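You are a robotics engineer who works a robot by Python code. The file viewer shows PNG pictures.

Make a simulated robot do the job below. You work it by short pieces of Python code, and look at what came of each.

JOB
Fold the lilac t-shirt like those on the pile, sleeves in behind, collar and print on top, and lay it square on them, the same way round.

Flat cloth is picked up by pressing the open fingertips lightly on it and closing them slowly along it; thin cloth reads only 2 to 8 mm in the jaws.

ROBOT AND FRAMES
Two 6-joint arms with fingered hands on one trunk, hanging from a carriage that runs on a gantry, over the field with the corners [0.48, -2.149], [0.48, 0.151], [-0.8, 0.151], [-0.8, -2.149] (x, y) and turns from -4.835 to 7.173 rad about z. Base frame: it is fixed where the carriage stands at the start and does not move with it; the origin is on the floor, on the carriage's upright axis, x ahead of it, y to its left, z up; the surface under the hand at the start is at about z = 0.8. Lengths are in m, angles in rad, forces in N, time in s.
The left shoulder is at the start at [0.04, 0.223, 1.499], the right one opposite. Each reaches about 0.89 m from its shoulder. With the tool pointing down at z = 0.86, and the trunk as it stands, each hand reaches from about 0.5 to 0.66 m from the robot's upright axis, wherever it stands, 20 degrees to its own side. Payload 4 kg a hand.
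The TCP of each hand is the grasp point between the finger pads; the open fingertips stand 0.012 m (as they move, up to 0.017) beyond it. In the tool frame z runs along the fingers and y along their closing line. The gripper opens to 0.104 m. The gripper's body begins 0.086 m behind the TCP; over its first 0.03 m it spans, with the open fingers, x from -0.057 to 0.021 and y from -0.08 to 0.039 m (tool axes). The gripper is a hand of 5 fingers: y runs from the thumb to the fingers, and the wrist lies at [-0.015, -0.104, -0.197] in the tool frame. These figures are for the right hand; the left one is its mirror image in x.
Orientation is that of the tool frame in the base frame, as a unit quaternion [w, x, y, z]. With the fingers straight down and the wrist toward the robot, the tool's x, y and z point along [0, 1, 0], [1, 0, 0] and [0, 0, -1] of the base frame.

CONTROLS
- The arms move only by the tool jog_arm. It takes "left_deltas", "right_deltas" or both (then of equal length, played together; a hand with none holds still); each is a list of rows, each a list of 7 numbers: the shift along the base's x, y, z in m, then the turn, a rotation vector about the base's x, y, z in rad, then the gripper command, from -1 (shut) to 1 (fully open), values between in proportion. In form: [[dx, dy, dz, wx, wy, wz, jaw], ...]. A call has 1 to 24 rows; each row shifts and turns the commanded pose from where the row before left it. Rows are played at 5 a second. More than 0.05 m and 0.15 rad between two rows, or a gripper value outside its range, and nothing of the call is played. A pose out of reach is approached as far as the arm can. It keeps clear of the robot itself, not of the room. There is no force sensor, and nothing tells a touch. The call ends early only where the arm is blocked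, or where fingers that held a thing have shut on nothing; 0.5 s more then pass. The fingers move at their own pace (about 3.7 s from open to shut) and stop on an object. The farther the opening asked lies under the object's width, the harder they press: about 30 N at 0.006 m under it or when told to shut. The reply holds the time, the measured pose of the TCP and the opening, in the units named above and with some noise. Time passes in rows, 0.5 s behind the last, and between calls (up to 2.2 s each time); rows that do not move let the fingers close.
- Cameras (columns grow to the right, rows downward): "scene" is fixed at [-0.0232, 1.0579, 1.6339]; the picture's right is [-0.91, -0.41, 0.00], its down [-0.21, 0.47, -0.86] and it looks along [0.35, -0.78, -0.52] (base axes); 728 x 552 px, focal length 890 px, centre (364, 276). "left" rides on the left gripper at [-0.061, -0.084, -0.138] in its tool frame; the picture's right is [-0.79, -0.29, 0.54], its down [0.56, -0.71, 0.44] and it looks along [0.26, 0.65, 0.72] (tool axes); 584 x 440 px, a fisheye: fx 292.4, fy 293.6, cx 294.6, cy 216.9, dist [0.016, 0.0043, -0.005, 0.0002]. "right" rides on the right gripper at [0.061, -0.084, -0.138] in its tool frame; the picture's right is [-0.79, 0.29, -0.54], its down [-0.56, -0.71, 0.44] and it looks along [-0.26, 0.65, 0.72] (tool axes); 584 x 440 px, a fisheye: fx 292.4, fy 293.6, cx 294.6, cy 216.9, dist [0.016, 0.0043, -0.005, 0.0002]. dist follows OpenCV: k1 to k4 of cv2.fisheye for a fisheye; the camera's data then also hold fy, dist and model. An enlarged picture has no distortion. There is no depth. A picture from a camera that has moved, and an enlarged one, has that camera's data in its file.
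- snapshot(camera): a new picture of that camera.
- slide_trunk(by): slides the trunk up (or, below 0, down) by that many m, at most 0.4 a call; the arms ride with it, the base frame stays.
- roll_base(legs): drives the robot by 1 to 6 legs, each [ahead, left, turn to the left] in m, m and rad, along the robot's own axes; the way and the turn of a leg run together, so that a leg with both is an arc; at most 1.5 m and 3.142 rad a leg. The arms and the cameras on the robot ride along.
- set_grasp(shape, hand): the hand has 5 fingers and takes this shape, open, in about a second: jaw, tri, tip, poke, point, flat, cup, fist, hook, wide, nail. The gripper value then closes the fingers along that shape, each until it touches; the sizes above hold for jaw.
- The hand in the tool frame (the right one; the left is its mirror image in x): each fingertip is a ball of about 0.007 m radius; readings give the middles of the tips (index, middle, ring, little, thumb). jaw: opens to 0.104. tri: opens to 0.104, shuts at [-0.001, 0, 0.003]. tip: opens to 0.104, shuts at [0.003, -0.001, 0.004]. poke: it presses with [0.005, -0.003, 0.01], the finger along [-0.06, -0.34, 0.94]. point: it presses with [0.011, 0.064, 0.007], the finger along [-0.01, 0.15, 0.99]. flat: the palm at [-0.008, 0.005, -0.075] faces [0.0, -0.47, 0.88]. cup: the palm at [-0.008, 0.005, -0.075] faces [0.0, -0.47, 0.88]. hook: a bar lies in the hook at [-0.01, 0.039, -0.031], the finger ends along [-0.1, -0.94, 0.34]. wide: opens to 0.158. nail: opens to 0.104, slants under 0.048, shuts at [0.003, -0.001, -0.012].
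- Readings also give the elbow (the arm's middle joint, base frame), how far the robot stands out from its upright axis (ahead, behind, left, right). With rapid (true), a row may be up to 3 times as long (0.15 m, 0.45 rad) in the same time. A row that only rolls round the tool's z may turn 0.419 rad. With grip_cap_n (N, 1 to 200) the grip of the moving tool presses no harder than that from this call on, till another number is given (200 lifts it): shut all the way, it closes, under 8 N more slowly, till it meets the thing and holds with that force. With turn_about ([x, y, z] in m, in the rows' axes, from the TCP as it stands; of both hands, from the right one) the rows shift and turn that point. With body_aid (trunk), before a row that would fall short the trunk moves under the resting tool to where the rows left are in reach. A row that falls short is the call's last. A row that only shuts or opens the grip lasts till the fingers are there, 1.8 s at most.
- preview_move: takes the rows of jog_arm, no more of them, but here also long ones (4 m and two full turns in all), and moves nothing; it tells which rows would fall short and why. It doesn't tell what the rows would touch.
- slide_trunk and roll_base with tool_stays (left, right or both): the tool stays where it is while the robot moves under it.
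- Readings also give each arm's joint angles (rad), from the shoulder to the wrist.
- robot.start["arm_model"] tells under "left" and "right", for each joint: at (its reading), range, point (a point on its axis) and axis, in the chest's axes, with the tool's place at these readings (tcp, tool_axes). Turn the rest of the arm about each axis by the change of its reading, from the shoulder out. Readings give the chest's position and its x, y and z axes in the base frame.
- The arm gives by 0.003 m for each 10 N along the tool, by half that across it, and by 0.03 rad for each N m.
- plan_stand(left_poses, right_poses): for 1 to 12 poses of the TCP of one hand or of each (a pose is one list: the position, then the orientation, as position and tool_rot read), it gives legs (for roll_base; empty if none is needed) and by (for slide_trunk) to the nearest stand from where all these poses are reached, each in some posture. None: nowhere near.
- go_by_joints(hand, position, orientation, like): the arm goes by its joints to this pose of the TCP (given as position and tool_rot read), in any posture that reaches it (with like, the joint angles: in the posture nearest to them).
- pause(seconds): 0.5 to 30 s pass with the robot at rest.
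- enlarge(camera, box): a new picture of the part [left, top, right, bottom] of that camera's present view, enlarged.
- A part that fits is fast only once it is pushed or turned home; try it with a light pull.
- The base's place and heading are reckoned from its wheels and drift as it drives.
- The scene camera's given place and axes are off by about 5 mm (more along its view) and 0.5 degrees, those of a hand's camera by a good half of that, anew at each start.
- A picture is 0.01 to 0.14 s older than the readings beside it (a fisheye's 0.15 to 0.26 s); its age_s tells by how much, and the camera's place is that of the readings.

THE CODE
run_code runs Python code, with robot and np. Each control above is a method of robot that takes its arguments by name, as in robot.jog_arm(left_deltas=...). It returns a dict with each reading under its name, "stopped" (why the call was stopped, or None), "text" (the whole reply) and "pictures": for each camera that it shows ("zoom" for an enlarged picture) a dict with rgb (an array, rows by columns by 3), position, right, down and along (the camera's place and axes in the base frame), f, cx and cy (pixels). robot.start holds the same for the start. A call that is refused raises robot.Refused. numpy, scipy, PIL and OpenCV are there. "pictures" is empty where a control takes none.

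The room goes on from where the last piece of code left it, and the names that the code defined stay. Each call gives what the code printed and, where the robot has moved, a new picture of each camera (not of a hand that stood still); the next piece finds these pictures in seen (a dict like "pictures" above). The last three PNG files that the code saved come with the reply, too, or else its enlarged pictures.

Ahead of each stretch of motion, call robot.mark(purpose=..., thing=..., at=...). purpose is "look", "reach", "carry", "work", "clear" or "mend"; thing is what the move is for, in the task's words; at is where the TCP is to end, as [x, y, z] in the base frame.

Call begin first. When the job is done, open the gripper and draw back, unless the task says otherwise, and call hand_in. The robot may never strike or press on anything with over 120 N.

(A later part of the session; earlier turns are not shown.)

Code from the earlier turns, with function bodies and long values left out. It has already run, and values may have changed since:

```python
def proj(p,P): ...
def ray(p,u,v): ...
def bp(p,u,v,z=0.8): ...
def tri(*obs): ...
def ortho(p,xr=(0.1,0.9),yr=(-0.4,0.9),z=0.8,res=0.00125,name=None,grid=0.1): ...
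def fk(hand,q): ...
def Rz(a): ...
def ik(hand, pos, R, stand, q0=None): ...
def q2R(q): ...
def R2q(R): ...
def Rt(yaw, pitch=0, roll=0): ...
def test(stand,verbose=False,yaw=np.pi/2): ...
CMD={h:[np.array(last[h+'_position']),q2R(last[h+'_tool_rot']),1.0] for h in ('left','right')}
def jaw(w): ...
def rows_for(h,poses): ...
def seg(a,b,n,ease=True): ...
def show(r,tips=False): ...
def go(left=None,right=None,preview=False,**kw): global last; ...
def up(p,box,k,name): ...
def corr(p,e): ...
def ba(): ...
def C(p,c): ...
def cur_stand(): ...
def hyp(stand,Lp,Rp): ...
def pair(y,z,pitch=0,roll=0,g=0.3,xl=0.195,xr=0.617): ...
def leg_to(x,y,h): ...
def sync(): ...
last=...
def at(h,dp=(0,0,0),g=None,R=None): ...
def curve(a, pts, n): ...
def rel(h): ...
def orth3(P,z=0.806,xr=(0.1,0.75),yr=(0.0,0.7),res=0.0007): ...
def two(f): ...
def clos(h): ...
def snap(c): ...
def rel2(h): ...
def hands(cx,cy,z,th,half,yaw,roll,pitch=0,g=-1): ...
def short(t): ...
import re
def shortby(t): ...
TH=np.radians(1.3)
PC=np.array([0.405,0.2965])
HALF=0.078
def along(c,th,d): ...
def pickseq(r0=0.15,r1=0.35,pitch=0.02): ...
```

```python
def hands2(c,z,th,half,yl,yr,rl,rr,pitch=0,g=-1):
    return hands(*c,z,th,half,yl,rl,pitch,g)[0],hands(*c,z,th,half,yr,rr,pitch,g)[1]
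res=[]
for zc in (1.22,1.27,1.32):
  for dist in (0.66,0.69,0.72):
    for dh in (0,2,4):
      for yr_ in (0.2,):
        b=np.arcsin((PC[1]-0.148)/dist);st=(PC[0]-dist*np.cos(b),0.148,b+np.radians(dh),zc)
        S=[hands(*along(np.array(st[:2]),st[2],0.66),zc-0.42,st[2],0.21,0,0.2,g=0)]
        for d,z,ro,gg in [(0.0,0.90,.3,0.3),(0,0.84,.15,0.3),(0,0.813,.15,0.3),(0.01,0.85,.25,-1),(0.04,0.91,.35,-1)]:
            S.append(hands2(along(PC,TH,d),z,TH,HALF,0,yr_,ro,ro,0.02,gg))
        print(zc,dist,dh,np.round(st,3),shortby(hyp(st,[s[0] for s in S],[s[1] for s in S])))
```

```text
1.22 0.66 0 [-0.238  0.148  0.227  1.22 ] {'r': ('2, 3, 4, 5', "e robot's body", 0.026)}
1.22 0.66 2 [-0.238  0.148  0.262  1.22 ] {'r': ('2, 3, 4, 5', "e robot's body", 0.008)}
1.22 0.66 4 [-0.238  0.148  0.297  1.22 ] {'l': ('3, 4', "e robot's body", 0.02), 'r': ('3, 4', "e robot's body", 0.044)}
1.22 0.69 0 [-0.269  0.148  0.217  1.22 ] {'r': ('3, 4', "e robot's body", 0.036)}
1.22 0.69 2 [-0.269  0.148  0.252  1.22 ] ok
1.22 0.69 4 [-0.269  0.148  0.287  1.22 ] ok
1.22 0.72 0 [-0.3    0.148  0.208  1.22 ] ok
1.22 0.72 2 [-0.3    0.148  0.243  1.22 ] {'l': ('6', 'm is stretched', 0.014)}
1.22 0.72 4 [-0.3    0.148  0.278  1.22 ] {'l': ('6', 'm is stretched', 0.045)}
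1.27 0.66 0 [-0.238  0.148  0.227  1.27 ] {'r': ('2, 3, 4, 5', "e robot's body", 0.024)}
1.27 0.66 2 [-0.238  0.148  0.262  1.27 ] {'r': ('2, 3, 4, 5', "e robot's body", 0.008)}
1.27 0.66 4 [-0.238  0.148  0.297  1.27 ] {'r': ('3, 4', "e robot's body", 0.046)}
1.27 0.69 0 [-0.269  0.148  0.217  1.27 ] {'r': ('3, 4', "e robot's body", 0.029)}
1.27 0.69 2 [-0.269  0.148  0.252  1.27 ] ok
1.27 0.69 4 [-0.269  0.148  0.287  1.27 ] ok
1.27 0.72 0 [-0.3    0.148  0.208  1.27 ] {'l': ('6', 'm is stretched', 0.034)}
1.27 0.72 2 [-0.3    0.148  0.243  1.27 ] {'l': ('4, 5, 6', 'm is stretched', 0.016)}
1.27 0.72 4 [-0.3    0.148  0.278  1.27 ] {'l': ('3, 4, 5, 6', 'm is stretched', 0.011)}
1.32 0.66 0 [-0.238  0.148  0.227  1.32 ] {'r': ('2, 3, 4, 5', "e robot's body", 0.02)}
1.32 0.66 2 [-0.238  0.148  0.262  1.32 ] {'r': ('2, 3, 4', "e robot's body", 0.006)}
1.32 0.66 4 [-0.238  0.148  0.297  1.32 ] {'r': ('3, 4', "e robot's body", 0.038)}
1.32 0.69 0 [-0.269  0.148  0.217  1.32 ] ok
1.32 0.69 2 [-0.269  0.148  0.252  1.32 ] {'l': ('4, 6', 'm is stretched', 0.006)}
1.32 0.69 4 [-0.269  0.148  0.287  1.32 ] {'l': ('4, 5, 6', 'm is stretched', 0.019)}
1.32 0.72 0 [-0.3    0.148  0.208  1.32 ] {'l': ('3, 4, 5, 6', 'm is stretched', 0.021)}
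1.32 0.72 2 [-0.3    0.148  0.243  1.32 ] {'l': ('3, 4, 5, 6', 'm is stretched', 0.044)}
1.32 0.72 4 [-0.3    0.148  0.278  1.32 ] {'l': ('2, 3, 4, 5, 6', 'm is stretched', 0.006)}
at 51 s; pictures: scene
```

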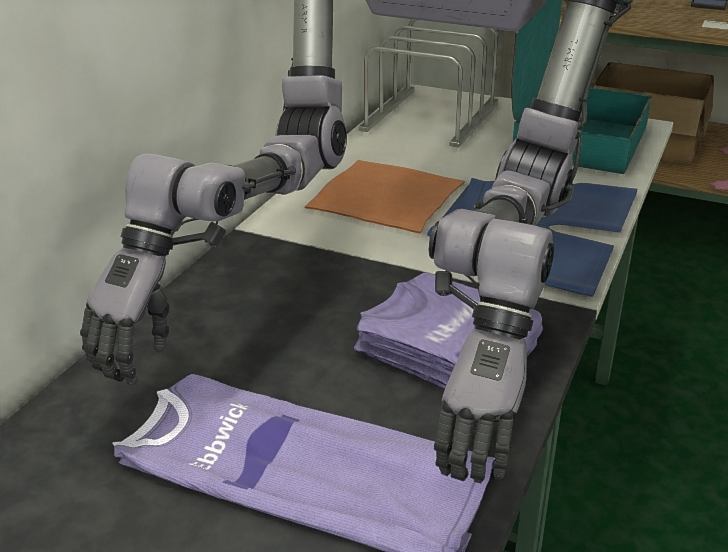

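```python
THP=np.radians(-10.5);PF=np.array([0.201,-0.008])
def layseq(ro,ya,pe):
    return [hands(*along(PF,THP,d),z,THP,HALF,ya,ro,p) for d,z,p in [(0.275,1.115,0),(0.235,1.07,0),(0.15,0.985,pe*.5),(0.07,0.91,pe*.8),(0.028,0.882,pe),(0.01,0.885,pe*.6),(0.01,0.94,0)]]
for zc in (1.42,1.47,1.52,1.57):
  for back in (0.42,0.46,0.50):
    for ro,ya,pe in ((0.4,0,0.15),(0.4,0.2,0.25),(0.55,0.1,0.25)):
        c=along(PF,THP,-back);st=(c[0],c[1],THP,zc)
        S=[hands(*along(c,THP,0.66),zc-0.42,THP,0.21,ya,ro,g=0)]+layseq(ro,ya,pe)
        print(zc,back,ro,ya,pe,shortby(hyp(st,[s[0] for s in S],[s[1] for s in S])))
```

```text
1.42 0.42 0.4 0 0.15 {'l': ('4, 5, 6, 7, 8', "e robot's body", 0.104), 'r': ('4, 5, 6, 7, 8', "e robot's body", 0.104)}
1.42 0.42 0.4 0.2 0.25 {'l': ('4, 5, 6, 7, 8', "e robot's body", 0.055), 'r': ('4, 5, 6, 7, 8', "e robot's body", 0.055)}
1.42 0.42 0.55 0.1 0.25 {'l': ('4, 5, 6, 7, 8', "e robot's body", 0.029), 'r': ('4, 5, 6, 7, 8', "e robot's body", 0.03)}
1.42 0.46 0.4 0 0.15 {'l': ('4, 5, 6, 7, 8', "e robot's body", 0.051), 'r': ('4, 5, 6, 7, 8', "e robot's body", 0.053)}
1.42 0.46 0.4 0.2 0.25 {'l': ('4, 5, 6, 7, 8', "e robot's body", 0.005), 'r': ('4, 5, 6, 7, 8', "e robot's body", 0.005)}
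1.42 0.46 0.55 0.1 0.25 {'l': ('8', "e robot's body", 0.055), 'r': ('8', "e robot's body", 0.055)}
1.42 0.5 0.4 0 0.15 {'l': ('5, 6, 7, 8', "e robot's body", 0.105), 'r': ('5, 6, 7, 8', "e robot's body", 0.107)}
1.42 0.5 0.4 0.2 0.25 {'l': ('2, 5, 6, 7, 8', 'm is stretched', 0.005), 'r': ('2, 5, 6, 7, 8', 'm is stretched', 0.005)}
1.42 0.5 0.55 0.1 0.25 {'l': ('8', "e robot's body", 0.029), 'r': ('8', "e robot's body", 0.029)}
1.47 0.42 0.4 0 0.15 {'l': ('4, 5, 6, 7, 8', "e robot's body", 0.099), 'r': ('4, 5, 6, 7, 8', "e robot's body", 0.1)}
1.47 0.42 0.4 0.2 0.25 {'l': ('4, 5, 6, 7, 8', "e robot's body", 0.048), 'r': ('4, 5, 6, 7, 8', "e robot's body", 0.049)}
1.47 0.42 0.55 0.1 0.25 {'l': ('8', "e robot's body", 0.037), 'r': ('8', "e robot's body", 0.037)}
1.47 0.46 0.4 0 0.15 {'l': ('4, 5, 6, 7, 8', "e robot's body", 0.041), 'r': ('4, 5, 6, 7, 8', "e robot's body", 0.043)}
1.47 0.46 0.4 0.2 0.25 {'l': ('5, 6, 7, 8', "e robot's body", 0.096), 'r': ('5, 6, 7, 8', "e robot's body", 0.099)}
1.47 0.46 0.55 0.1 0.25 {'l': ('8', "e robot's body", 0.011), 'r': ('8', "e robot's body", 0.011)}
1.47 0.5 0.4 0 0.15 {'l': ('5, 6, 7, 8', "e robot's body", 0.087), 'r': ('5, 6, 7, 8', "e robot's body", 0.088)}
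1.47 0.5 0.4 0.2 0.25 {'l': ('2, 7, 8', 'm is stretched', 0.027), 'r': ('2, 7, 8', 'm is stretched', 0.025)}
1.47 0.5 0.55 0.1 0.25 {'l': ('2', 'm is stretched', 0.018), 'r': ('2', 'm is stretched', 0.017)}
1.52 0.42 0.4 0 0.15 {'l': ('4, 5, 6, 7, 8', "e robot's body", 0.086), 'r': ('4, 5, 6, 7, 8', "e robot's body", 0.088)}
1.52 0.42 0.4 0.2 0.25 {'l': ('4, 5, 6, 7, 8', "e robot's body", 0.023), 'r': ('4, 5, 6, 7, 8', "e robot's body", 0.025)}
1.52 0.42 0.55 0.1 0.25 ok
1.52 0.46 0.4 0 0.15 {'l': ('4, 5, 6, 7, 8', "e robot's body", 0.019), 'r': ('4, 5, 6, 7, 8', "e robot's body", 0.021)}
1.52 0.46 0.4 0.2 0.25 {'l': ('8', "e robot's body", 0.037), 'r': ('8', "e robot's body", 0.038)}
1.52 0.46 0.55 0.1 0.25 ok
1.52 0.5 0.4 0 0.15 {'l': ('2, 3, 5, 6, 7, 8', 'm is stretched', 0.02), 'r': ('2, 5, 6, 7, 8', 'm is stretched', 0.019)}
1.52 0.5 0.4 0.2 0.25 {'l': ('2, 3, 8', 'm is stretched', 0.046), 'r': ('2, 3, 8', 'm is stretched', 0.046)}
1.52 0.5 0.55 0.1 0.25 {'l': ('2, 3', 'm is stretched', 0.042), 'r': ('2, 3', 'm is stretched', 0.042)}
1.57 0.42 0.4 0 0.15 {'l': ('4, 5, 6, 7, 8', "e robot's body", 0.06), 'r': ('4, 5, 6, 7, 8', "e robot's body", 0.063)}
1.57 0.42 0.4 0.2 0.25 {'l': ('8', "e robot's body", 0.013), 'r': ('8', "e robot's body", 0.014)}
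1.57 0.42 0.55 0.1 0.25 ok
1.57 0.46 0.4 0 0.15 {'l': ('5, 6, 7, 8', "e robot's body", 0.073), 'r': ('5, 6, 7, 8', "e robot's body", 0.079)}
1.57 0.46 0.4 0.2 0.25 {'l': ('2, 3', 'm is stretched', 0.018), 'r': ('2', 'm is stretched', 0.018)}
1.57 0.46 0.55 0.1 0.25 {'l': ('2', 'm is stretched', 0.013), 'r': ('2', 'm is stretched', 0.014)}
1.57 0.5 0.4 0 0.15 {'l': ('2, 3, 4, 8', 'm is stretched', 0.044), 'r': ('2, 3, 4, 8', 'm is stretched', 0.043)}
1.57 0.5 0.4 0.2 0.25 {'l': ('2, 3, 4', 'm is stretched', 0.068), 'r': ('2, 3, 4', 'm is stretched', 0.068)}
1.57 0.5 0.55 0.1 0.25 {'l': ('2, 3, 4', 'm is stretched', 0.065), 'r': ('2, 3, 4', 'm is stretched', 0.065)}
at 51 s; pictures: scene
```

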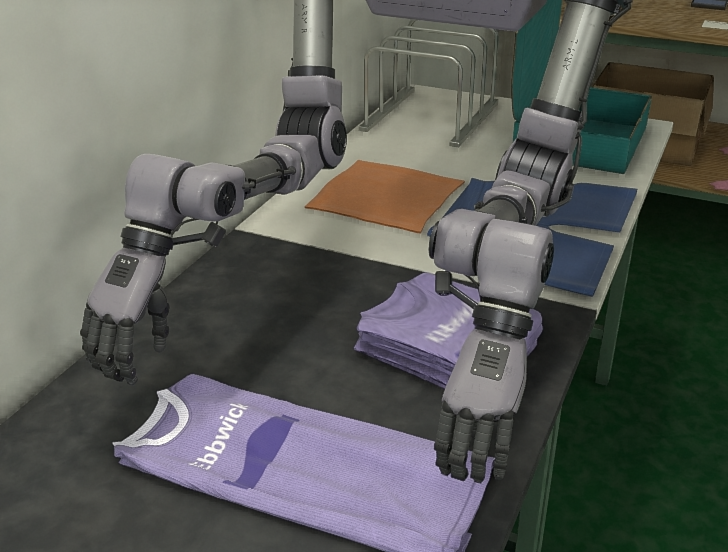

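```python
g=jaw(0.066)
for zc,dist,dh in ((1.22,0.705,2),(1.22,0.70,3),(1.24,0.70,2.5),(1.20,0.71,2)):
  for rl,rr,yl_,yr_ in ((0.1,0.1,0,0.25),(0.12,0.12,0,0.2),(0.06,0.1,0,0.3)):
    out=[]
    for ex,ey in ((0,0),(0.007,0),(-0.007,0),(0,0.006),(0,-0.006)):
        b=np.arcsin((PC[1]-0.143)/dist);st=(PC[0]-dist*np.cos(b)+ex,0.143+ey,b+np.radians(dh),zc)
        S=[hands(*along(np.array(st[:2]),st[2],0.66),zc-0.40,st[2],0.21,0,0.2,g=0)]
        for d,z,dr in [(0.0,0.86,.12),(0,0.83,0.02),(0,0.813,0),(0.005,0.83,.08),(0.015,0.85,.2)]:
            S.append(hands2(along(PC,TH,d),z,TH,HALF,yl_,yr_,rl+dr,rr+dr,0.02,g))
        out.append(shortby(hyp(st,[s[0] for s in S],[s[1] for s in S])))
    print(zc,dist,dh,rl,rr,yl_,yr_,out)
```

```text
1.22 0.705 2 0.1 0.1 0 0.25 ['ok', 'ok', 'ok', 'ok', 'ok']
1.22 0.705 2 0.12 0.12 0 0.2 ['ok', 'ok', 'ok', 'ok', 'ok']
1.22 0.705 2 0.06 0.1 0 0.3 ['ok', 'ok', 'ok', 'ok', 'ok']
1.22 0.7 3 0.1 0.1 0 0.25 ['ok', 'ok', 'ok', 'ok', 'ok']
1.22 0.7 3 0.12 0.12 0 0.2 ['ok', 'ok', 'ok', 'ok', 'ok']
1.22 0.7 3 0.06 0.1 0 0.3 ['ok', 'ok', 'ok', 'ok', 'ok']
1.24 0.7 2.5 0.1 0.1 0 0.25 ['ok', 'ok', 'ok', 'ok', 'ok']
1.24 0.7 2.5 0.12 0.12 0 0.2 ['ok', 'ok', 'ok', 'ok', 'ok']
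1.24 0.7 2.5 0.06 0.1 0 0.3 ['ok', 'ok', 'ok', 'ok', 'ok']
1.2 0.71 2 0.1 0.1 0 0.25 ['ok', 'ok', 'ok', 'ok', 'ok']
1.2 0.71 2 0.12 0.12 0 0.2 ['ok', 'ok', 'ok', 'ok', 'ok']
1.2 0.71 2 0.06 0.1 0 0.3 ['ok', 'ok', 'ok', 'ok', 'ok']
at 51 s; pictures: scene
```

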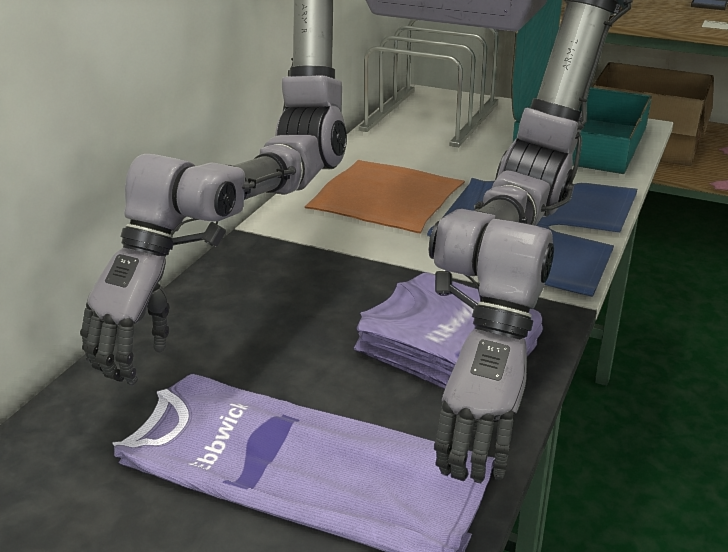

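```python
b=np.arcsin((PC[1]-0.143)/0.703);STP=(PC[0]-0.703*np.cos(b),0.143,b+np.radians(2.3),1.23);print(STP)
def to_cur(stand,pose):
    c=cur_stand();H=Rz(c[2]-stand[2]);p,R,gg=pose
    return [H@(np.array(p)-[stand[0],stand[1],stand[3]])+[c[0],c[1],c[3]],H@R,gg]
pre=hands2(PC,0.86,TH,HALF,0,0.2,0.2,0.22,0.02,g)
tl,tr=to_cur(STP,pre[0]),to_cur(STP,pre[1]);print(tl[0],tr[0])
def via(h,t):
    a=CMD[h];m=seg(a,t,2,ease=False)[0];m[0]=m[0]+[(-0.012 if h=='left' else 0.012),0.015,0];return curve(a,[m,t],9)
Lp,Rp=via('left',tl),via('right',tr)
pv=go(Lp,Rp,preview=True)
if 'fall short' not in pv['text']:
    robot.mark(purpose='reach',thing='lilac t-shirt, middle of the folded strip',at=list(map(float,pre[0][0])))
    r=go(Lp,Rp);show(r)
    leg=leg_to(*STP[:3]);print(leg)
    last=robot.roll_base(legs=[leg]);print(last['text']);sync()
```

```text
(np.float64(-0.281036988798709), 0.143, np.float64(0.260265851583054), 1.23)
[0.359 0.466 1.029] [0.511 0.429 1.029]
every row is in reach
left fingertips at the last pose, as now bent (base frame): [[0.376, 0.498, 1.027], [0.358, 0.503, 1.023], [0.339, 0.507, 1.023], [0.317, 0.511, 1.031], [0.351, 0.431, 1.025]]
right fingertips at the last pose, as now bent (base frame): [[0.502, 0.465, 1.028], [0.52, 0.465, 1.024], [0.54, 0.464, 1.023], [0.563, 0.463, 1.031], [0.508, 0.395, 1.025]]
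t 53.7 stopped None
left [0.3585, 0.4656, 1.0282] cmd [0.3588, 0.4656, 1.0294] w 0.0667 rot err [-0.002  0.005  0.001]
right [0.51, 0.4298, 1.029] cmd [0.5105, 0.4292, 1.0294] w 0.067 rot err [-0.001  0.005  0.003]
[-0.11108781321572438, 0.8487356212301493, -1.312734148416946]
time_s: 58.4
left_position: [0.4231, 0.3569, 1.0283]
left_tool_rot: [0.077, 0.705, 0.702, -0.064]
left_width: 0.0667
left_shape: jaw
left_fingertips: [[-0.0094, 0.0402, 0.0039], [0.0102, 0.0405, 0.0041], [0.0287, 0.0398, 0.0007], [0.0512, 0.04, -0.0126], [-0.0002, -0.04, 0.0024]]
left_joint angles: [0.867, -0.281, 0.0, 0.85, 0.033, -1.079, -0.021]
left_elbow: [0.006, 0.341, 1.209]
right_position: [0.4223, 0.2015, 1.0288]
right_tool_rot: [-0.078, 0.629, 0.77, 0.076]
right_width: 0.0673
right_shape: jaw
right_fingertips: [[0.0089, 0.0407, 0.0035], [-0.0104, 0.0395, 0.004], [-0.0287, 0.0402, 0.0004], [-0.0521, 0.0401, -0.0115], [-0.0002, -0.0412, 0.0033]]
right_joint angles: [0.653, -0.269, 0.0, 1.223, -0.126, -1.197, 0.197]
right_elbow: [0.021, 0.078, 1.154]
trunk travel left (down, up): [-0.572, 0.228]
robot x, y, heading: [-0.2666, 0.1444, 0.234]
stands out: [0.8, 0.09, 0.29, 0.29]
chest position: [-0.2675, 0.1453, 1.3994]
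chest axes: [[0.973, 0.2307, 0.0], [-0.2307, 0.973, 0.0001], [0.0, -0.0001, 1.0]]
cut short: leg 1
at 58 s; pictures: scene, right, left
```

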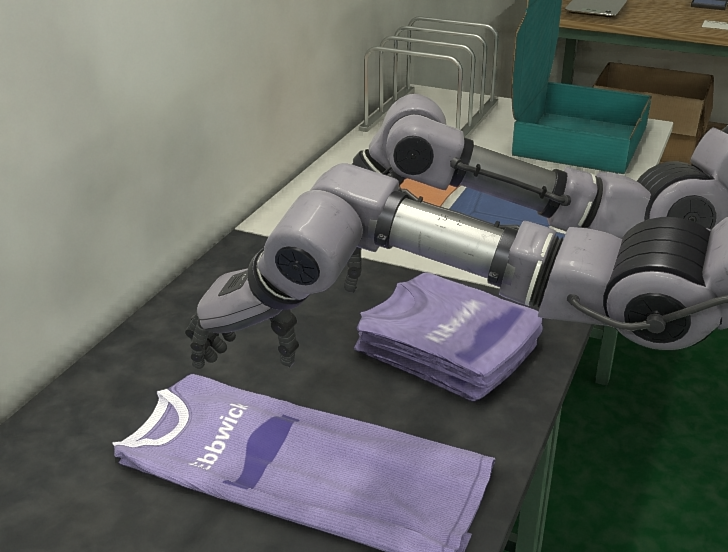

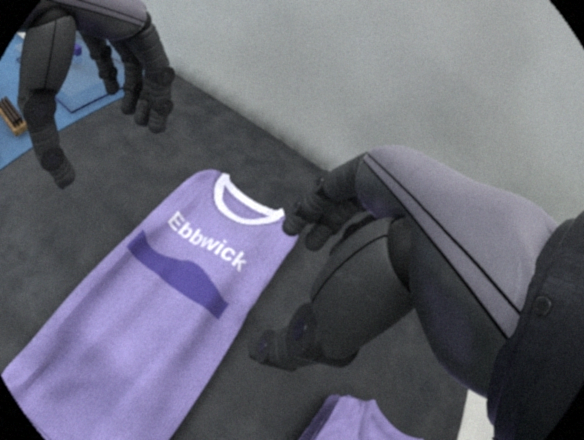

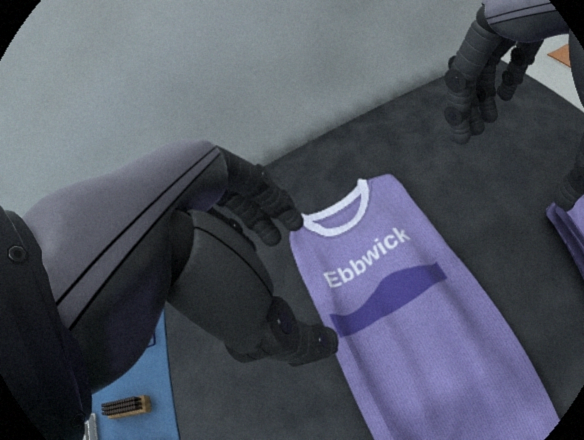

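```python
P9=dict(seen)
orth3(P9,z=0.815,yr=(-0.2,0.5))
cs=cur_stand()
for zc in (1.2,1.23):
  for rl,rr,yl_,yr_ in ((0.08,0.1,0,0.2),(0.08,0.15,0,0.3),(0.05,0.2,0,0.3),(0.05,0.15,0,0.4),(0.05,0.2,0,0.4)):
        st=(cs[0],cs[1],cs[2],zc);S=[]
        for d,z,dr in [(0.0,0.86,.12),(0,0.83,0.02),(0,0.813,0),(0.005,0.83,.08),(0.015,0.85,.2)]:
            S.append(hands2(along(PC,TH,d),z,TH,HALF,yl_,yr_,rl+dr,rr+dr,0.02,g))
        print(zc,rl,rr,yl_,yr_,shortby(hyp(st,[s[0] for s in S],[s[1] for s in S])))
```

```text
1.2 0.08 0.1 0 0.2 {'r': ('2, 3', "e robot's body", 0.03)}
1.2 0.08 0.15 0 0.3 ok
1.2 0.05 0.2 0 0.3 ok
1.2 0.05 0.15 0 0.4 ok
1.2 0.05 0.2 0 0.4 ok
1.23 0.08 0.1 0 0.2 {'r': ('2, 3', "e robot's body", 0.029)}
1.23 0.08 0.15 0 0.3 ok
1.23 0.05 0.2 0 0.3 ok
1.23 0.05 0.15 0 0.4 ok
1.23 0.05 0.2 0 0.4 ok
at 58 s; pictures: scene, s.png, a.png, b.png
```

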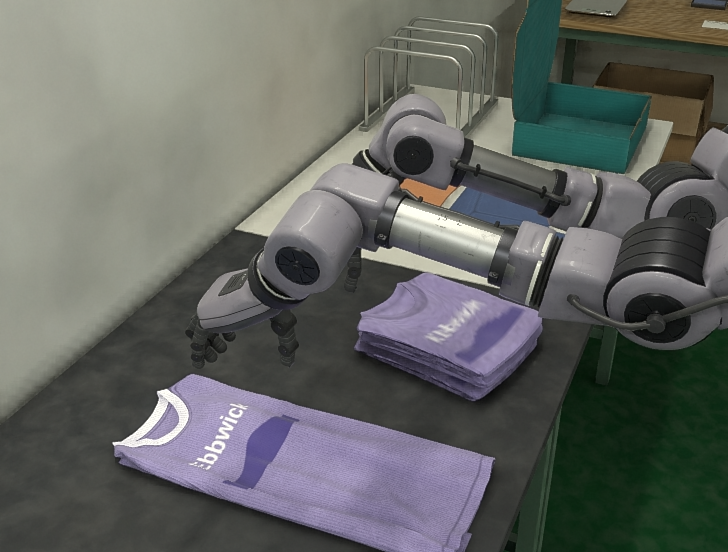

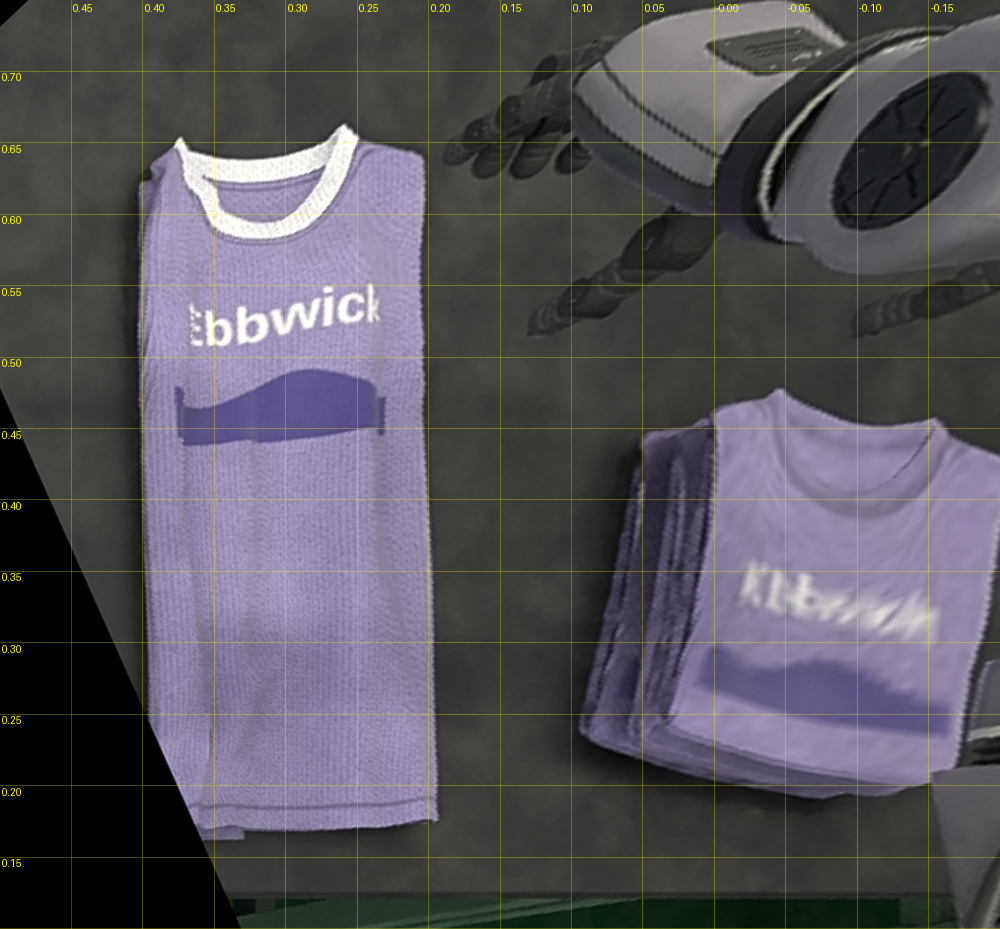

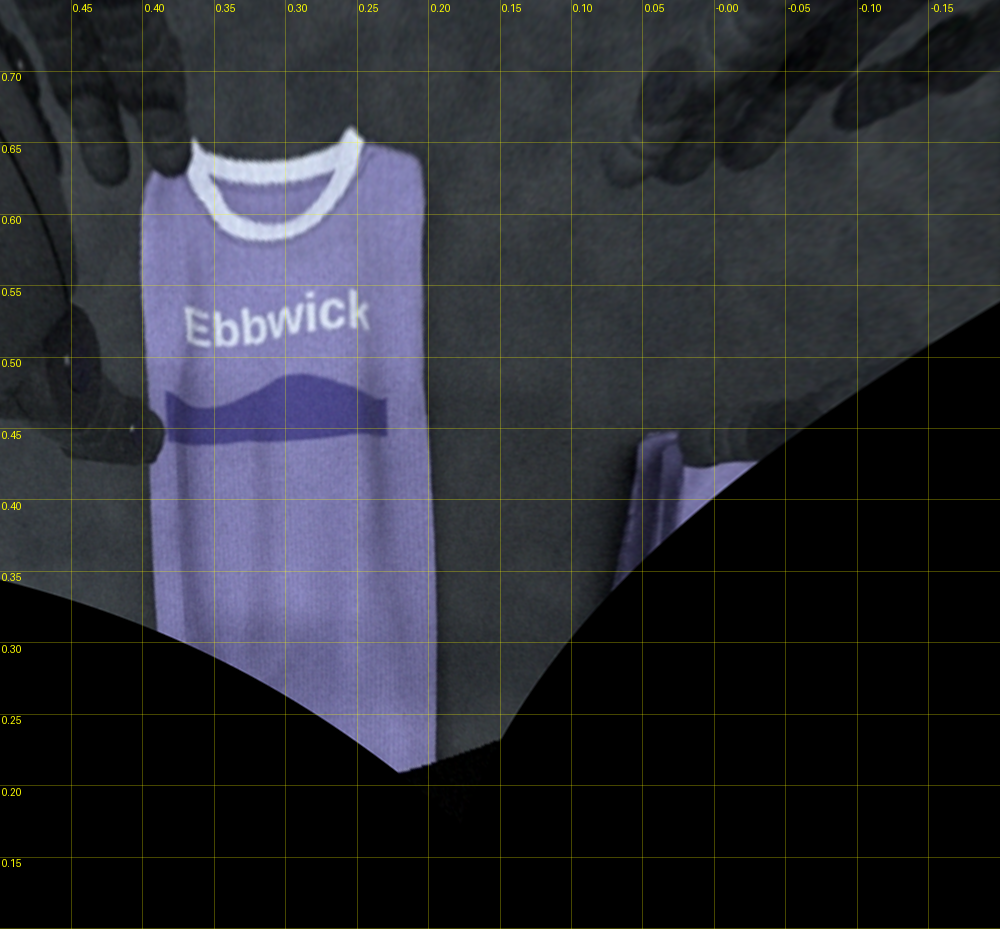

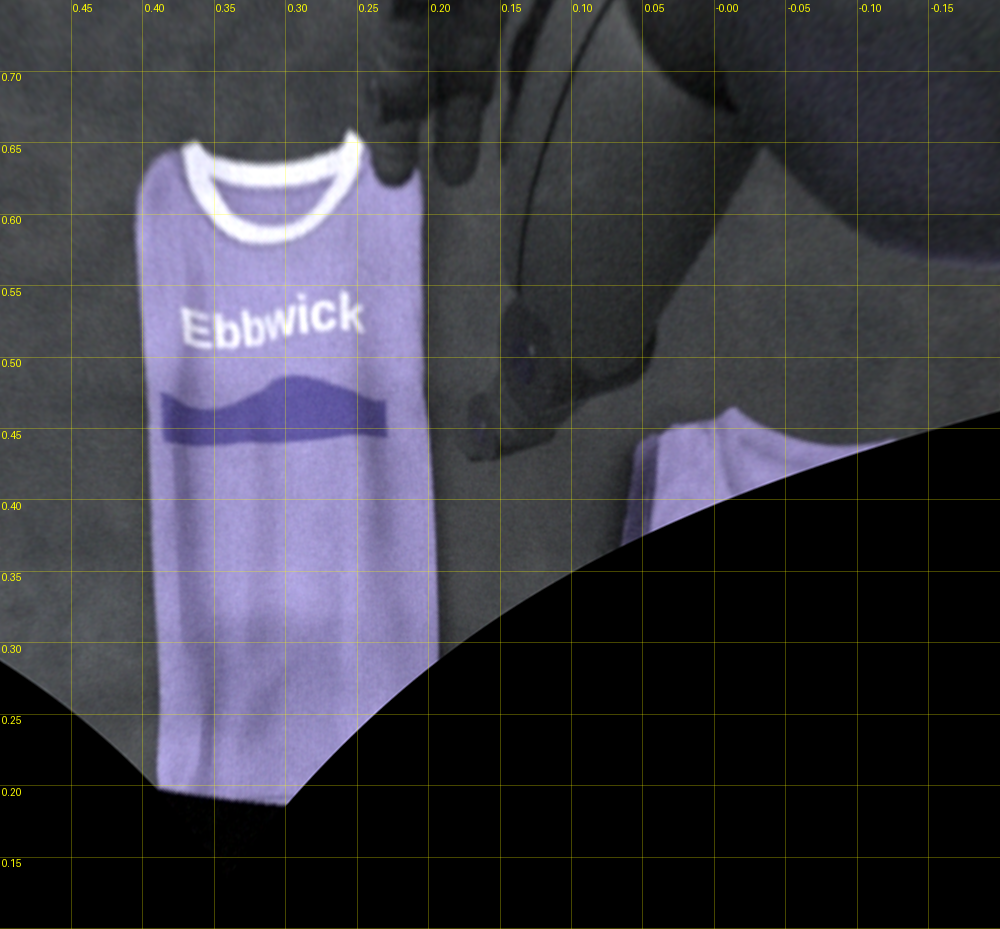

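```python
TH=np.radians(2.2);PC=np.array([0.405,0.298]);HALF=0.075
def pk(d,z,dr,gg=None): return hands2(along(PC,TH,d),z,TH,HALF,0,0.3,0.07+dr,0.16+dr,0.02,g if gg is None else gg)
S=[pk(0.004,0.845,0.07),pk(0,0.83,0.02),pk(0,0.812,0),pk(0.005,0.83,.08),pk(0.015,0.85,.2)]
t=shortby(hyp((cs[0],cs[1],cs[2],1.23),[s[0] for s in S],[s[1] for s in S]));print(t)
if t=='ok':
    robot.mark(purpose='reach',thing='lilac t-shirt, middle of the folded strip',at=list(map(float,S[2][0][0])))
    last=robot.slide_trunk(by=-0.17);sync();show(last)
    if last['stopped'] is None:
        tail=[pk(0,z,0) for z in (0.826,0.820,0.816,0.8145)]
        Lp=curve(CMD['left'],[S[0][0],pk(0,0.834,0.02)[0]],5)+[x[0] for x in tail]
        Rp=curve(CMD['right'],[S[0][1],pk(0,0.834,0.02)[1]],5)+[x[1] for x in tail]
        pv=go(Lp,Rp,preview=True)
        if 'fall short' not in pv['text']:
            r=go(Lp,Rp);show(r,True)
```

```text
ok
t 61.1 stopped None
left [0.4232, 0.3568, 0.8593] cmd [0.4232, 0.3568, 0.8593] w 0.0667 rot err [0. 0. 0.]
right [0.4227, 0.202, 0.8596] cmd [0.4227, 0.202, 0.8596] w 0.0673 rot err [0. 0. 0.]
every row is in reach
left fingertips at the last pose, as now bent (base frame): [[0.442, 0.365, 0.811], [0.442, 0.384, 0.81], [0.441, 0.403, 0.812], [0.44, 0.426, 0.823], [0.362, 0.371, 0.81]]
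right fingertips at the last pose, as now bent (base frame): [[0.442, 0.245, 0.812], [0.449, 0.227, 0.809], [0.455, 0.209, 0.81], [0.463, 0.186, 0.818], [0.369, 0.209, 0.81]]
t 63.3 stopped None
left [0.4034, 0.373, 0.8164] cmd [0.4021, 0.3729, 0.8145] w 0.0673 rot err [-0.001  0.001 -0.005]
    [[-0.0092, 0.0388, 0.0034], [0.0098, 0.0394, 0.0041], [0.0287, 0.0398, 0.0007], [0.0512, 0.04, -0.0126], [-0.0006, -0.0416, 0.0037]]
right [0.4083, 0.2226, 0.8159] cmd [0.4079, 0.2231, 0.8145] w 0.0673 rot err [-0.002 -0.002  0.004]
    [[0.0089, 0.0407, 0.0035], [-0.0104, 0.0395, 0.004], [-0.0287, 0.0402, 0.0004], [-0.0521, 0.0401, -0.0115], [-0.0002, -0.0412, 0.0033]]
at 63 s; pictures: scene, right, left
```

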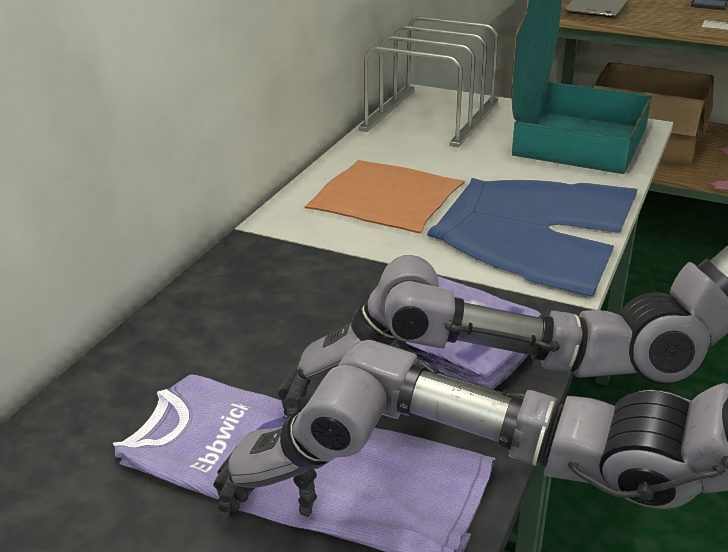

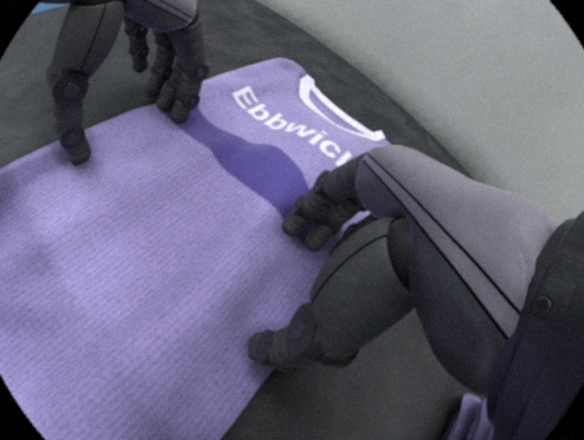

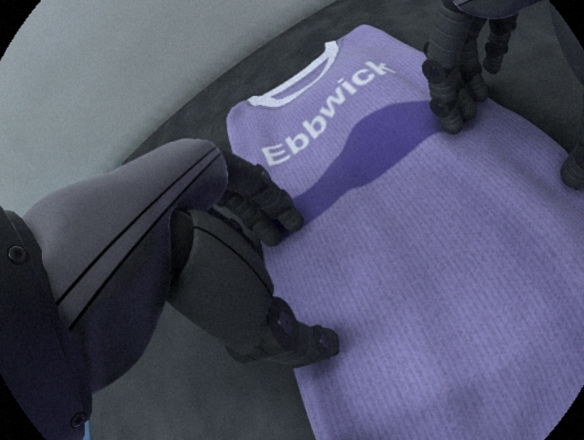

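```python
ws=list(np.linspace(0.060,0.0,11))
Lp=[at('left',(0,0,-0.0012),jaw(w)) for w in ws]
Rp=[at('right',(0,0,-0.0012),jaw(w)) for w in ws]
r=go(Lp,Rp);show(r,True)
a=robot.enlarge(camera='scene',box=[190,420,370,552])
b=robot.enlarge(camera='right',box=[200,170,400,400])
c=robot.enlarge(camera='left',box=[200,170,400,400])
```

```text
t 67.1 stopped None
left [0.4047, 0.3732, 0.8164] cmd [0.4021, 0.3729, 0.8133] w 0.009 rot err [ 0.    -0.006 -0.005]
    [[-0.0072, 0.0144, 0.0038], [0.0104, 0.0125, 0.0041], [0.0258, 0.0078, 0.0003], [0.0458, 0.0077, -0.0118], [-0.0011, -0.0036, -0.0009]]
right [0.4101, 0.2233, 0.8156] cmd [0.4079, 0.2231, 0.8133] w 0.0109 rot err [-0.003 -0.006  0.002]
    [[0.0058, 0.0132, 0.0027], [-0.011, 0.0137, 0.0026], [-0.0274, 0.0092, 0.0017], [-0.0446, 0.0093, -0.0116], [0.001, -0.0057, 0.0002]]
at 67 s; pictures: scene, right, left, 339_zoom.png, 340_zoom.png, 341_zoom.png
```

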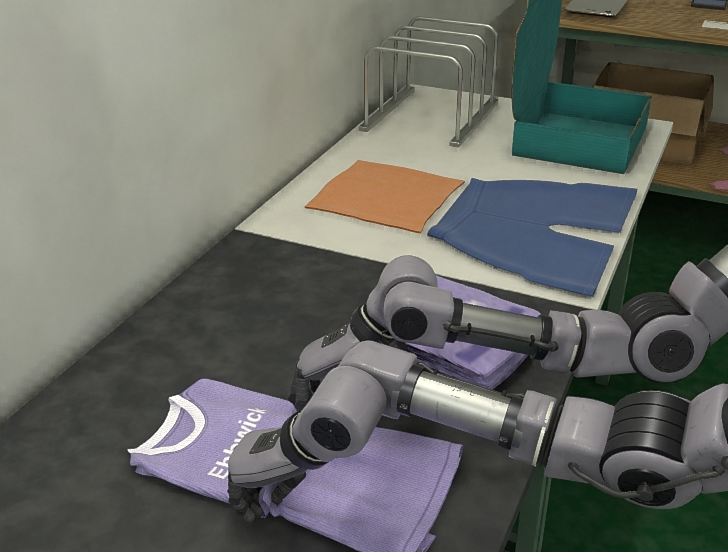

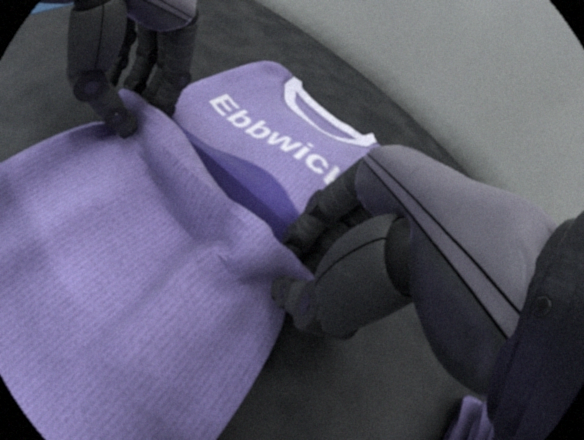

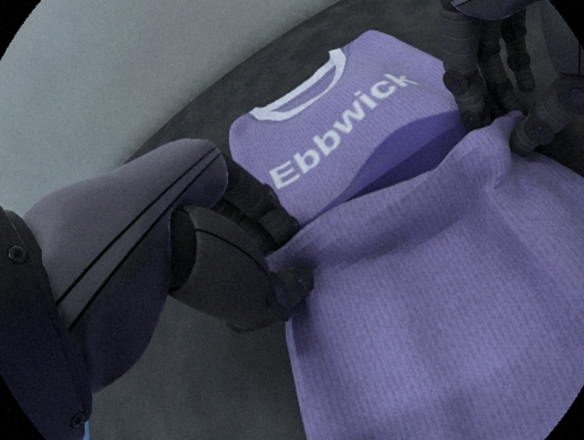

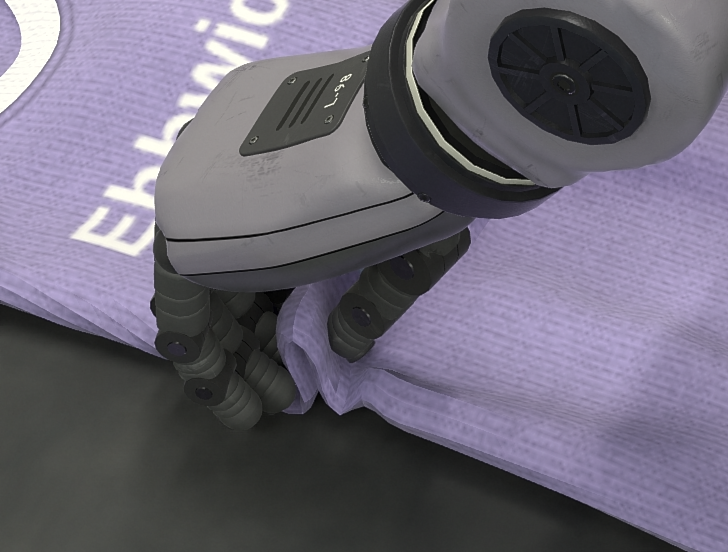

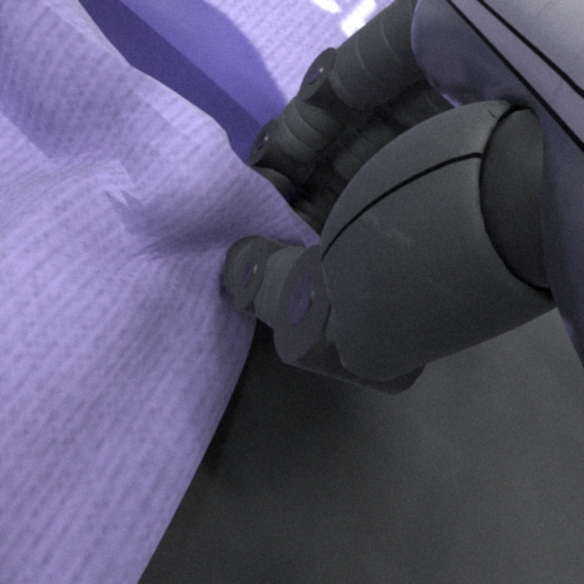

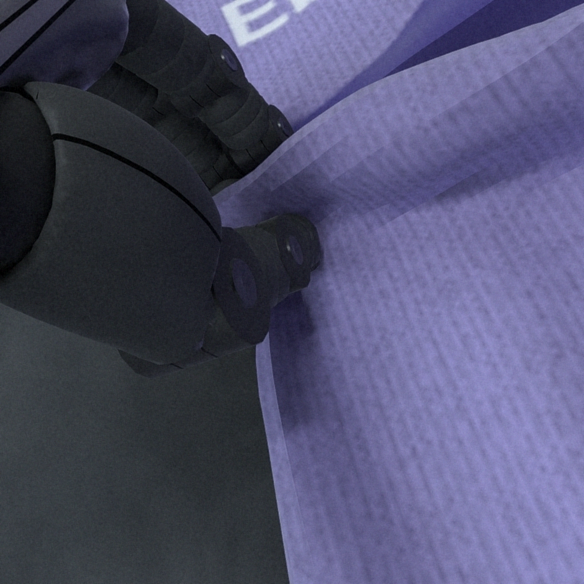

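```python
tg=hands2(along(PC,TH,0.012),0.836,TH,0.079,0.05,0.28,0.22,0.28,0.0,-1)
Lp=seg(CMD['left'],tg[0],4);Rp=seg(CMD['right'],tg[1],4)
pv=go(Lp,Rp,preview=True)
if 'fall short' not in pv['text']:
    robot.mark(purpose='work',thing='lilac t-shirt, fold in half',at=[float(tg[0][0][0]),float(tg[0][0][1]),1.126])
    r=go(Lp,Rp);show(r)
    if r['stopped'] is None and min(r['left_width'],r['right_width'])>0.004:
        last=robot.slide_trunk(by=0.29);sync();show(last)
```

```text
every row is in reach
left fingertips at the last pose, as now bent (base frame): [[0.428, 0.369, 0.836], [0.426, 0.386, 0.831], [0.418, 0.403, 0.833], [0.42, 0.423, 0.841], [0.411, 0.376, 0.838]]
right fingertips at the last pose, as now bent (base frame): [[0.43, 0.231, 0.836], [0.436, 0.215, 0.832], [0.436, 0.198, 0.83], [0.443, 0.178, 0.837], [0.415, 0.219, 0.837]]
t 70.9 stopped stopped in row 2 (left hand): the arm was blocked; the commanded pose is now the measured one
left [0.4042, 0.3732, 0.8192] cmd [0.414, 0.3774, 0.836] w 0.0019 rot err [ 0.138 -0.023  0.04 ]
right [0.4107, 0.222, 0.8188] cmd [0.42, 0.2195, 0.836] w 0.0084 rot err [-0.097 -0.054  0.021]
at 71 s; pictures: scene, right, left
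```

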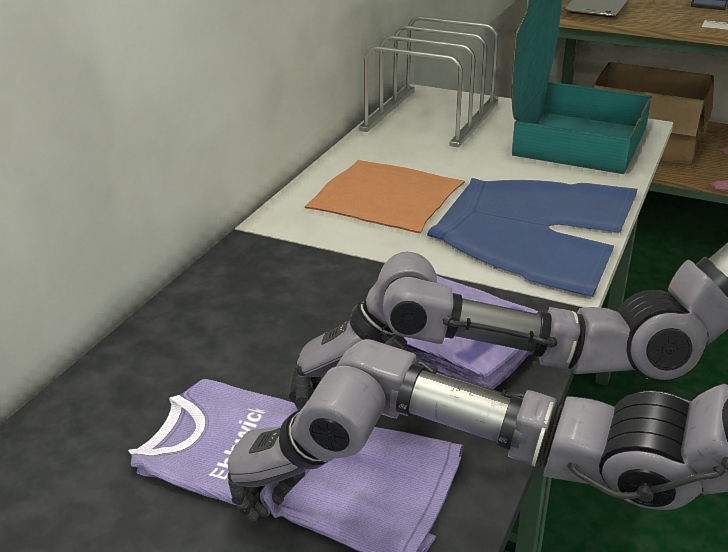

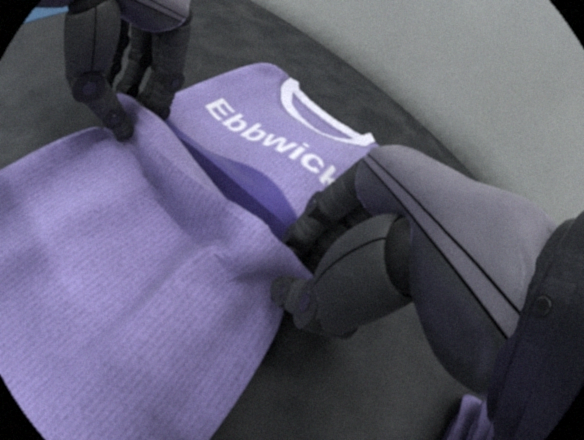

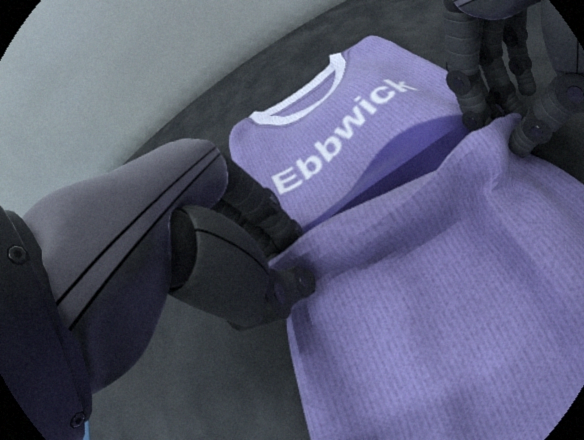

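```python
print(last['text']);sync()
a=robot.enlarge(camera='scene',box=[190,420,370,552])
b=robot.enlarge(camera='right',box=[40,20,240,200])
c=robot.enlarge(camera='left',box=[200,170,400,400])
```

```text
time_s: 70.9
left_position: [0.4042, 0.3732, 0.8192]
left_tool_rot: [0.038, 0.697, 0.715, -0.02]
left_width: 0.0019
left_shape: jaw
left_fingertips: [[-0.0076, 0.0135, 0.0057], [0.0104, 0.0111, 0.0059], [0.0257, 0.0034, -0.0007], [0.0437, 0.0039, -0.0119], [-0.0009, -0.0044, 0.0017]]
left_joint angles: [0.764, -0.297, 0.0, 0.894, -0.12, -1.011, -0.016]
left_elbow: [-0.014, 0.331, 1.014]
right_position: [0.4107, 0.222, 0.8188]
right_tool_rot: [-0.064, 0.574, 0.814, 0.057]
right_width: 0.0084
right_shape: jaw
right_fingertips: [[0.0064, 0.012, 0.0032], [-0.0103, 0.013, 0.004], [-0.0267, 0.0075, 0.0001], [-0.0441, 0.0078, -0.0115], [0.0005, -0.0063, 0.0012]]
right_joint angles: [0.637, -0.286, 0.0, 1.124, -0.096, -1.108, 0.054]
right_elbow: [0.015, 0.083, 0.983]
left joints allow a turn about the tool's z of: [0.698, -0.349]
right joints allow a turn about the tool's z of: [0.0, -1.047]
trunk travel left (down, up): [-0.403, 0.397]
robot x, y, heading: [-0.2667, 0.1447, 0.234]
stands out: [0.76, 0.09, 0.29, 0.29]
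chest position: [-0.2675, 0.1456, 1.23]
chest axes: [[0.9731, 0.2304, 0.0001], [-0.2304, 0.9731, 0.0], [-0.0001, -0.0001, 1.0]]
stopped in row 2 (left hand): the arm was blocked; the commanded pose is now the measured one
at 71 s; pictures: 346_zoom.png, 347_zoom.png, 348_zoom.png
```

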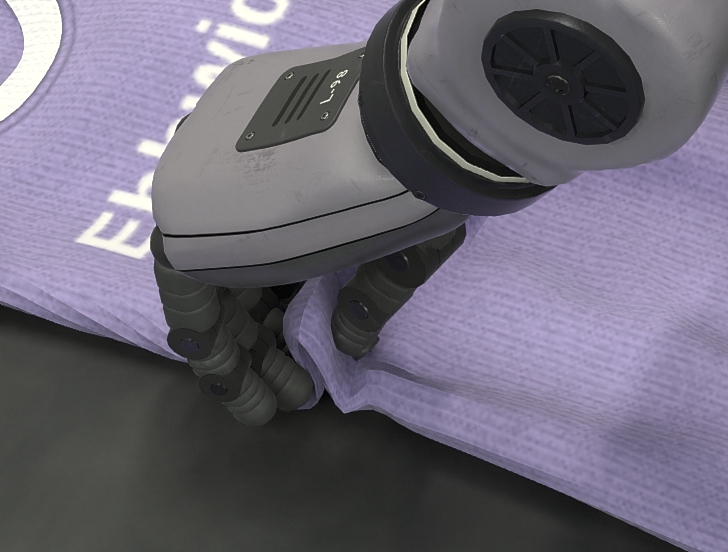

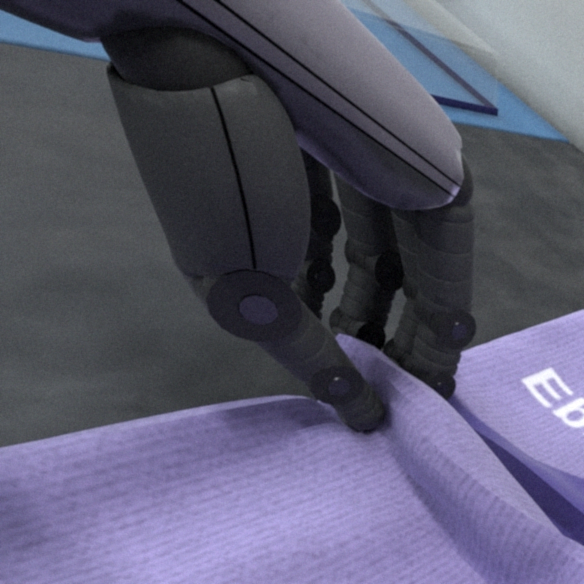

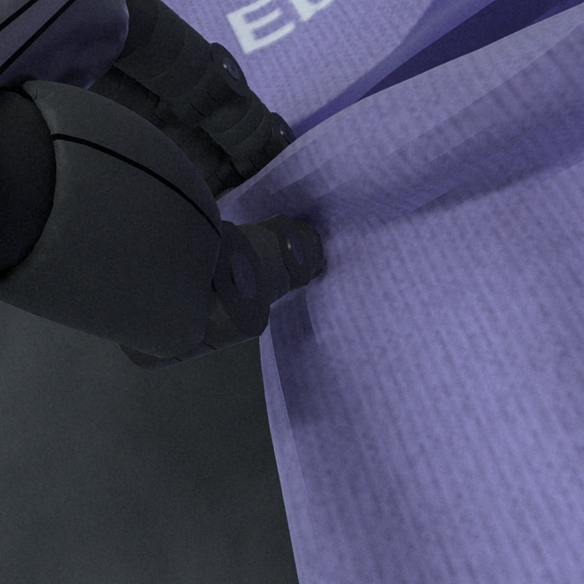

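```python
tg=hands2(along(PC,TH,0.012),0.842,TH,0.079,0.05,0.28,0.22,0.28,0.0,-1)
Lp=[at('left',(0.0005,0,0.004)),at('left',(0.001,0,0.009))];Rp=[at('right',(0.0005,0,0.004)),at('right',(0.001,0,0.009))]
Lp+=seg(Lp[-1],tg[0],4,ease=False);Rp+=seg(Rp[-1],tg[1],4,ease=False)
pv=go(Lp,Rp,preview=True)
if 'fall short' not in pv['text']:
    r=go(Lp,Rp);show(r,True)
```

```text
every row is in reach
left fingertips at the last pose, as now bent (base frame): [[0.427, 0.37, 0.838], [0.425, 0.386, 0.834], [0.417, 0.403, 0.836], [0.418, 0.423, 0.844], [0.41, 0.377, 0.841]]
right fingertips at the last pose, as now bent (base frame): [[0.429, 0.231, 0.839], [0.435, 0.216, 0.835], [0.434, 0.198, 0.834], [0.442, 0.178, 0.841], [0.414, 0.219, 0.841]]
t 72.7 stopped None
left [0.4141, 0.3777, 0.8425] cmd [0.414, 0.3774, 0.842] w 0.0015 rot err [-0.003 -0.    -0.004]
    [[-0.0076, 0.0135, 0.0057], [0.0104, 0.0111, 0.0059], [0.0266, 0.0018, 0.0003], [0.0437, 0.0039, -0.0119], [-0.0009, -0.0044, 0.0017]]
right [0.4195, 0.2199, 0.8418] cmd [0.42, 0.2195, 0.842] w 0.0081 rot err [-0.003 -0.003  0.003]
    [[0.0064, 0.012, 0.0032], [-0.0103, 0.013, 0.004], [-0.0267, 0.0075, 0.0001], [-0.0441, 0.0078, -0.0115], [0.0005, -0.0063, 0.0012]]
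at 73 s; pictures: scene, right, left
```

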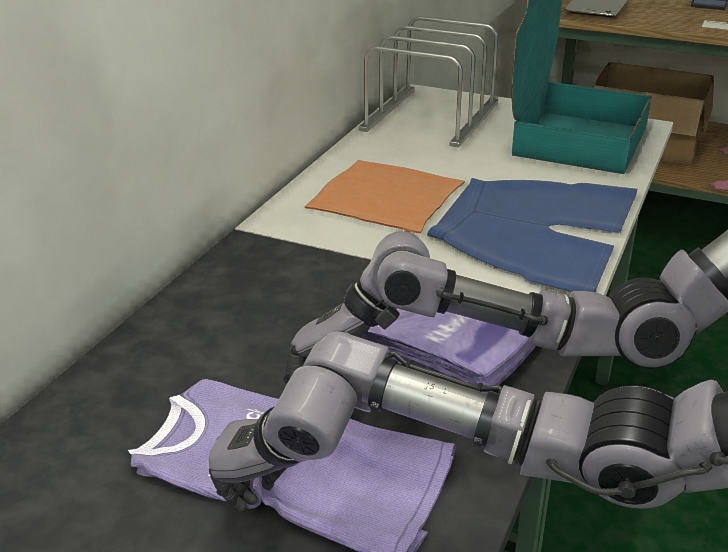

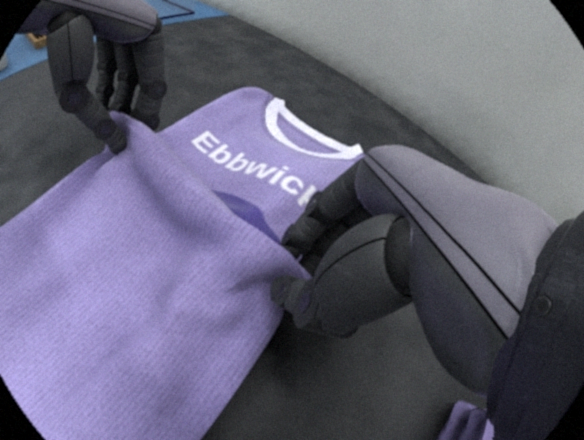

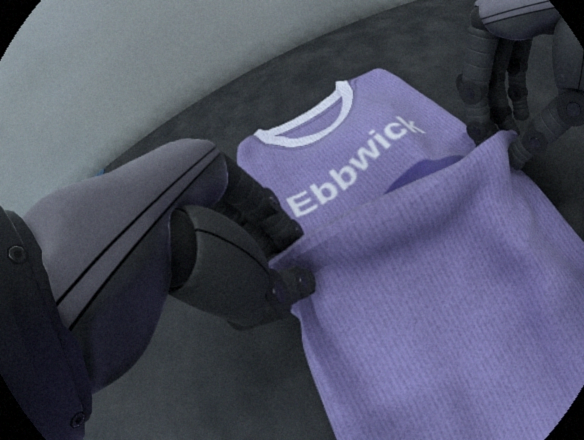

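```python
robot.mark(purpose='work',thing='lilac t-shirt, fold in half',at=[0.414,0.377,1.127])
last=robot.slide_trunk(by=0.285);sync();show(last)
```

```text
t 76.8 stopped None
left [0.4138, 0.3775, 1.1267] cmd [0.4138, 0.3775, 1.1267] w 0.0015 rot err [0. 0. 0.]
right [0.4199, 0.22, 1.126] cmd [0.4199, 0.22, 1.126] w 0.0062 rot err [0. 0. 0.]
at 77 s; pictures: scene, right, left
```

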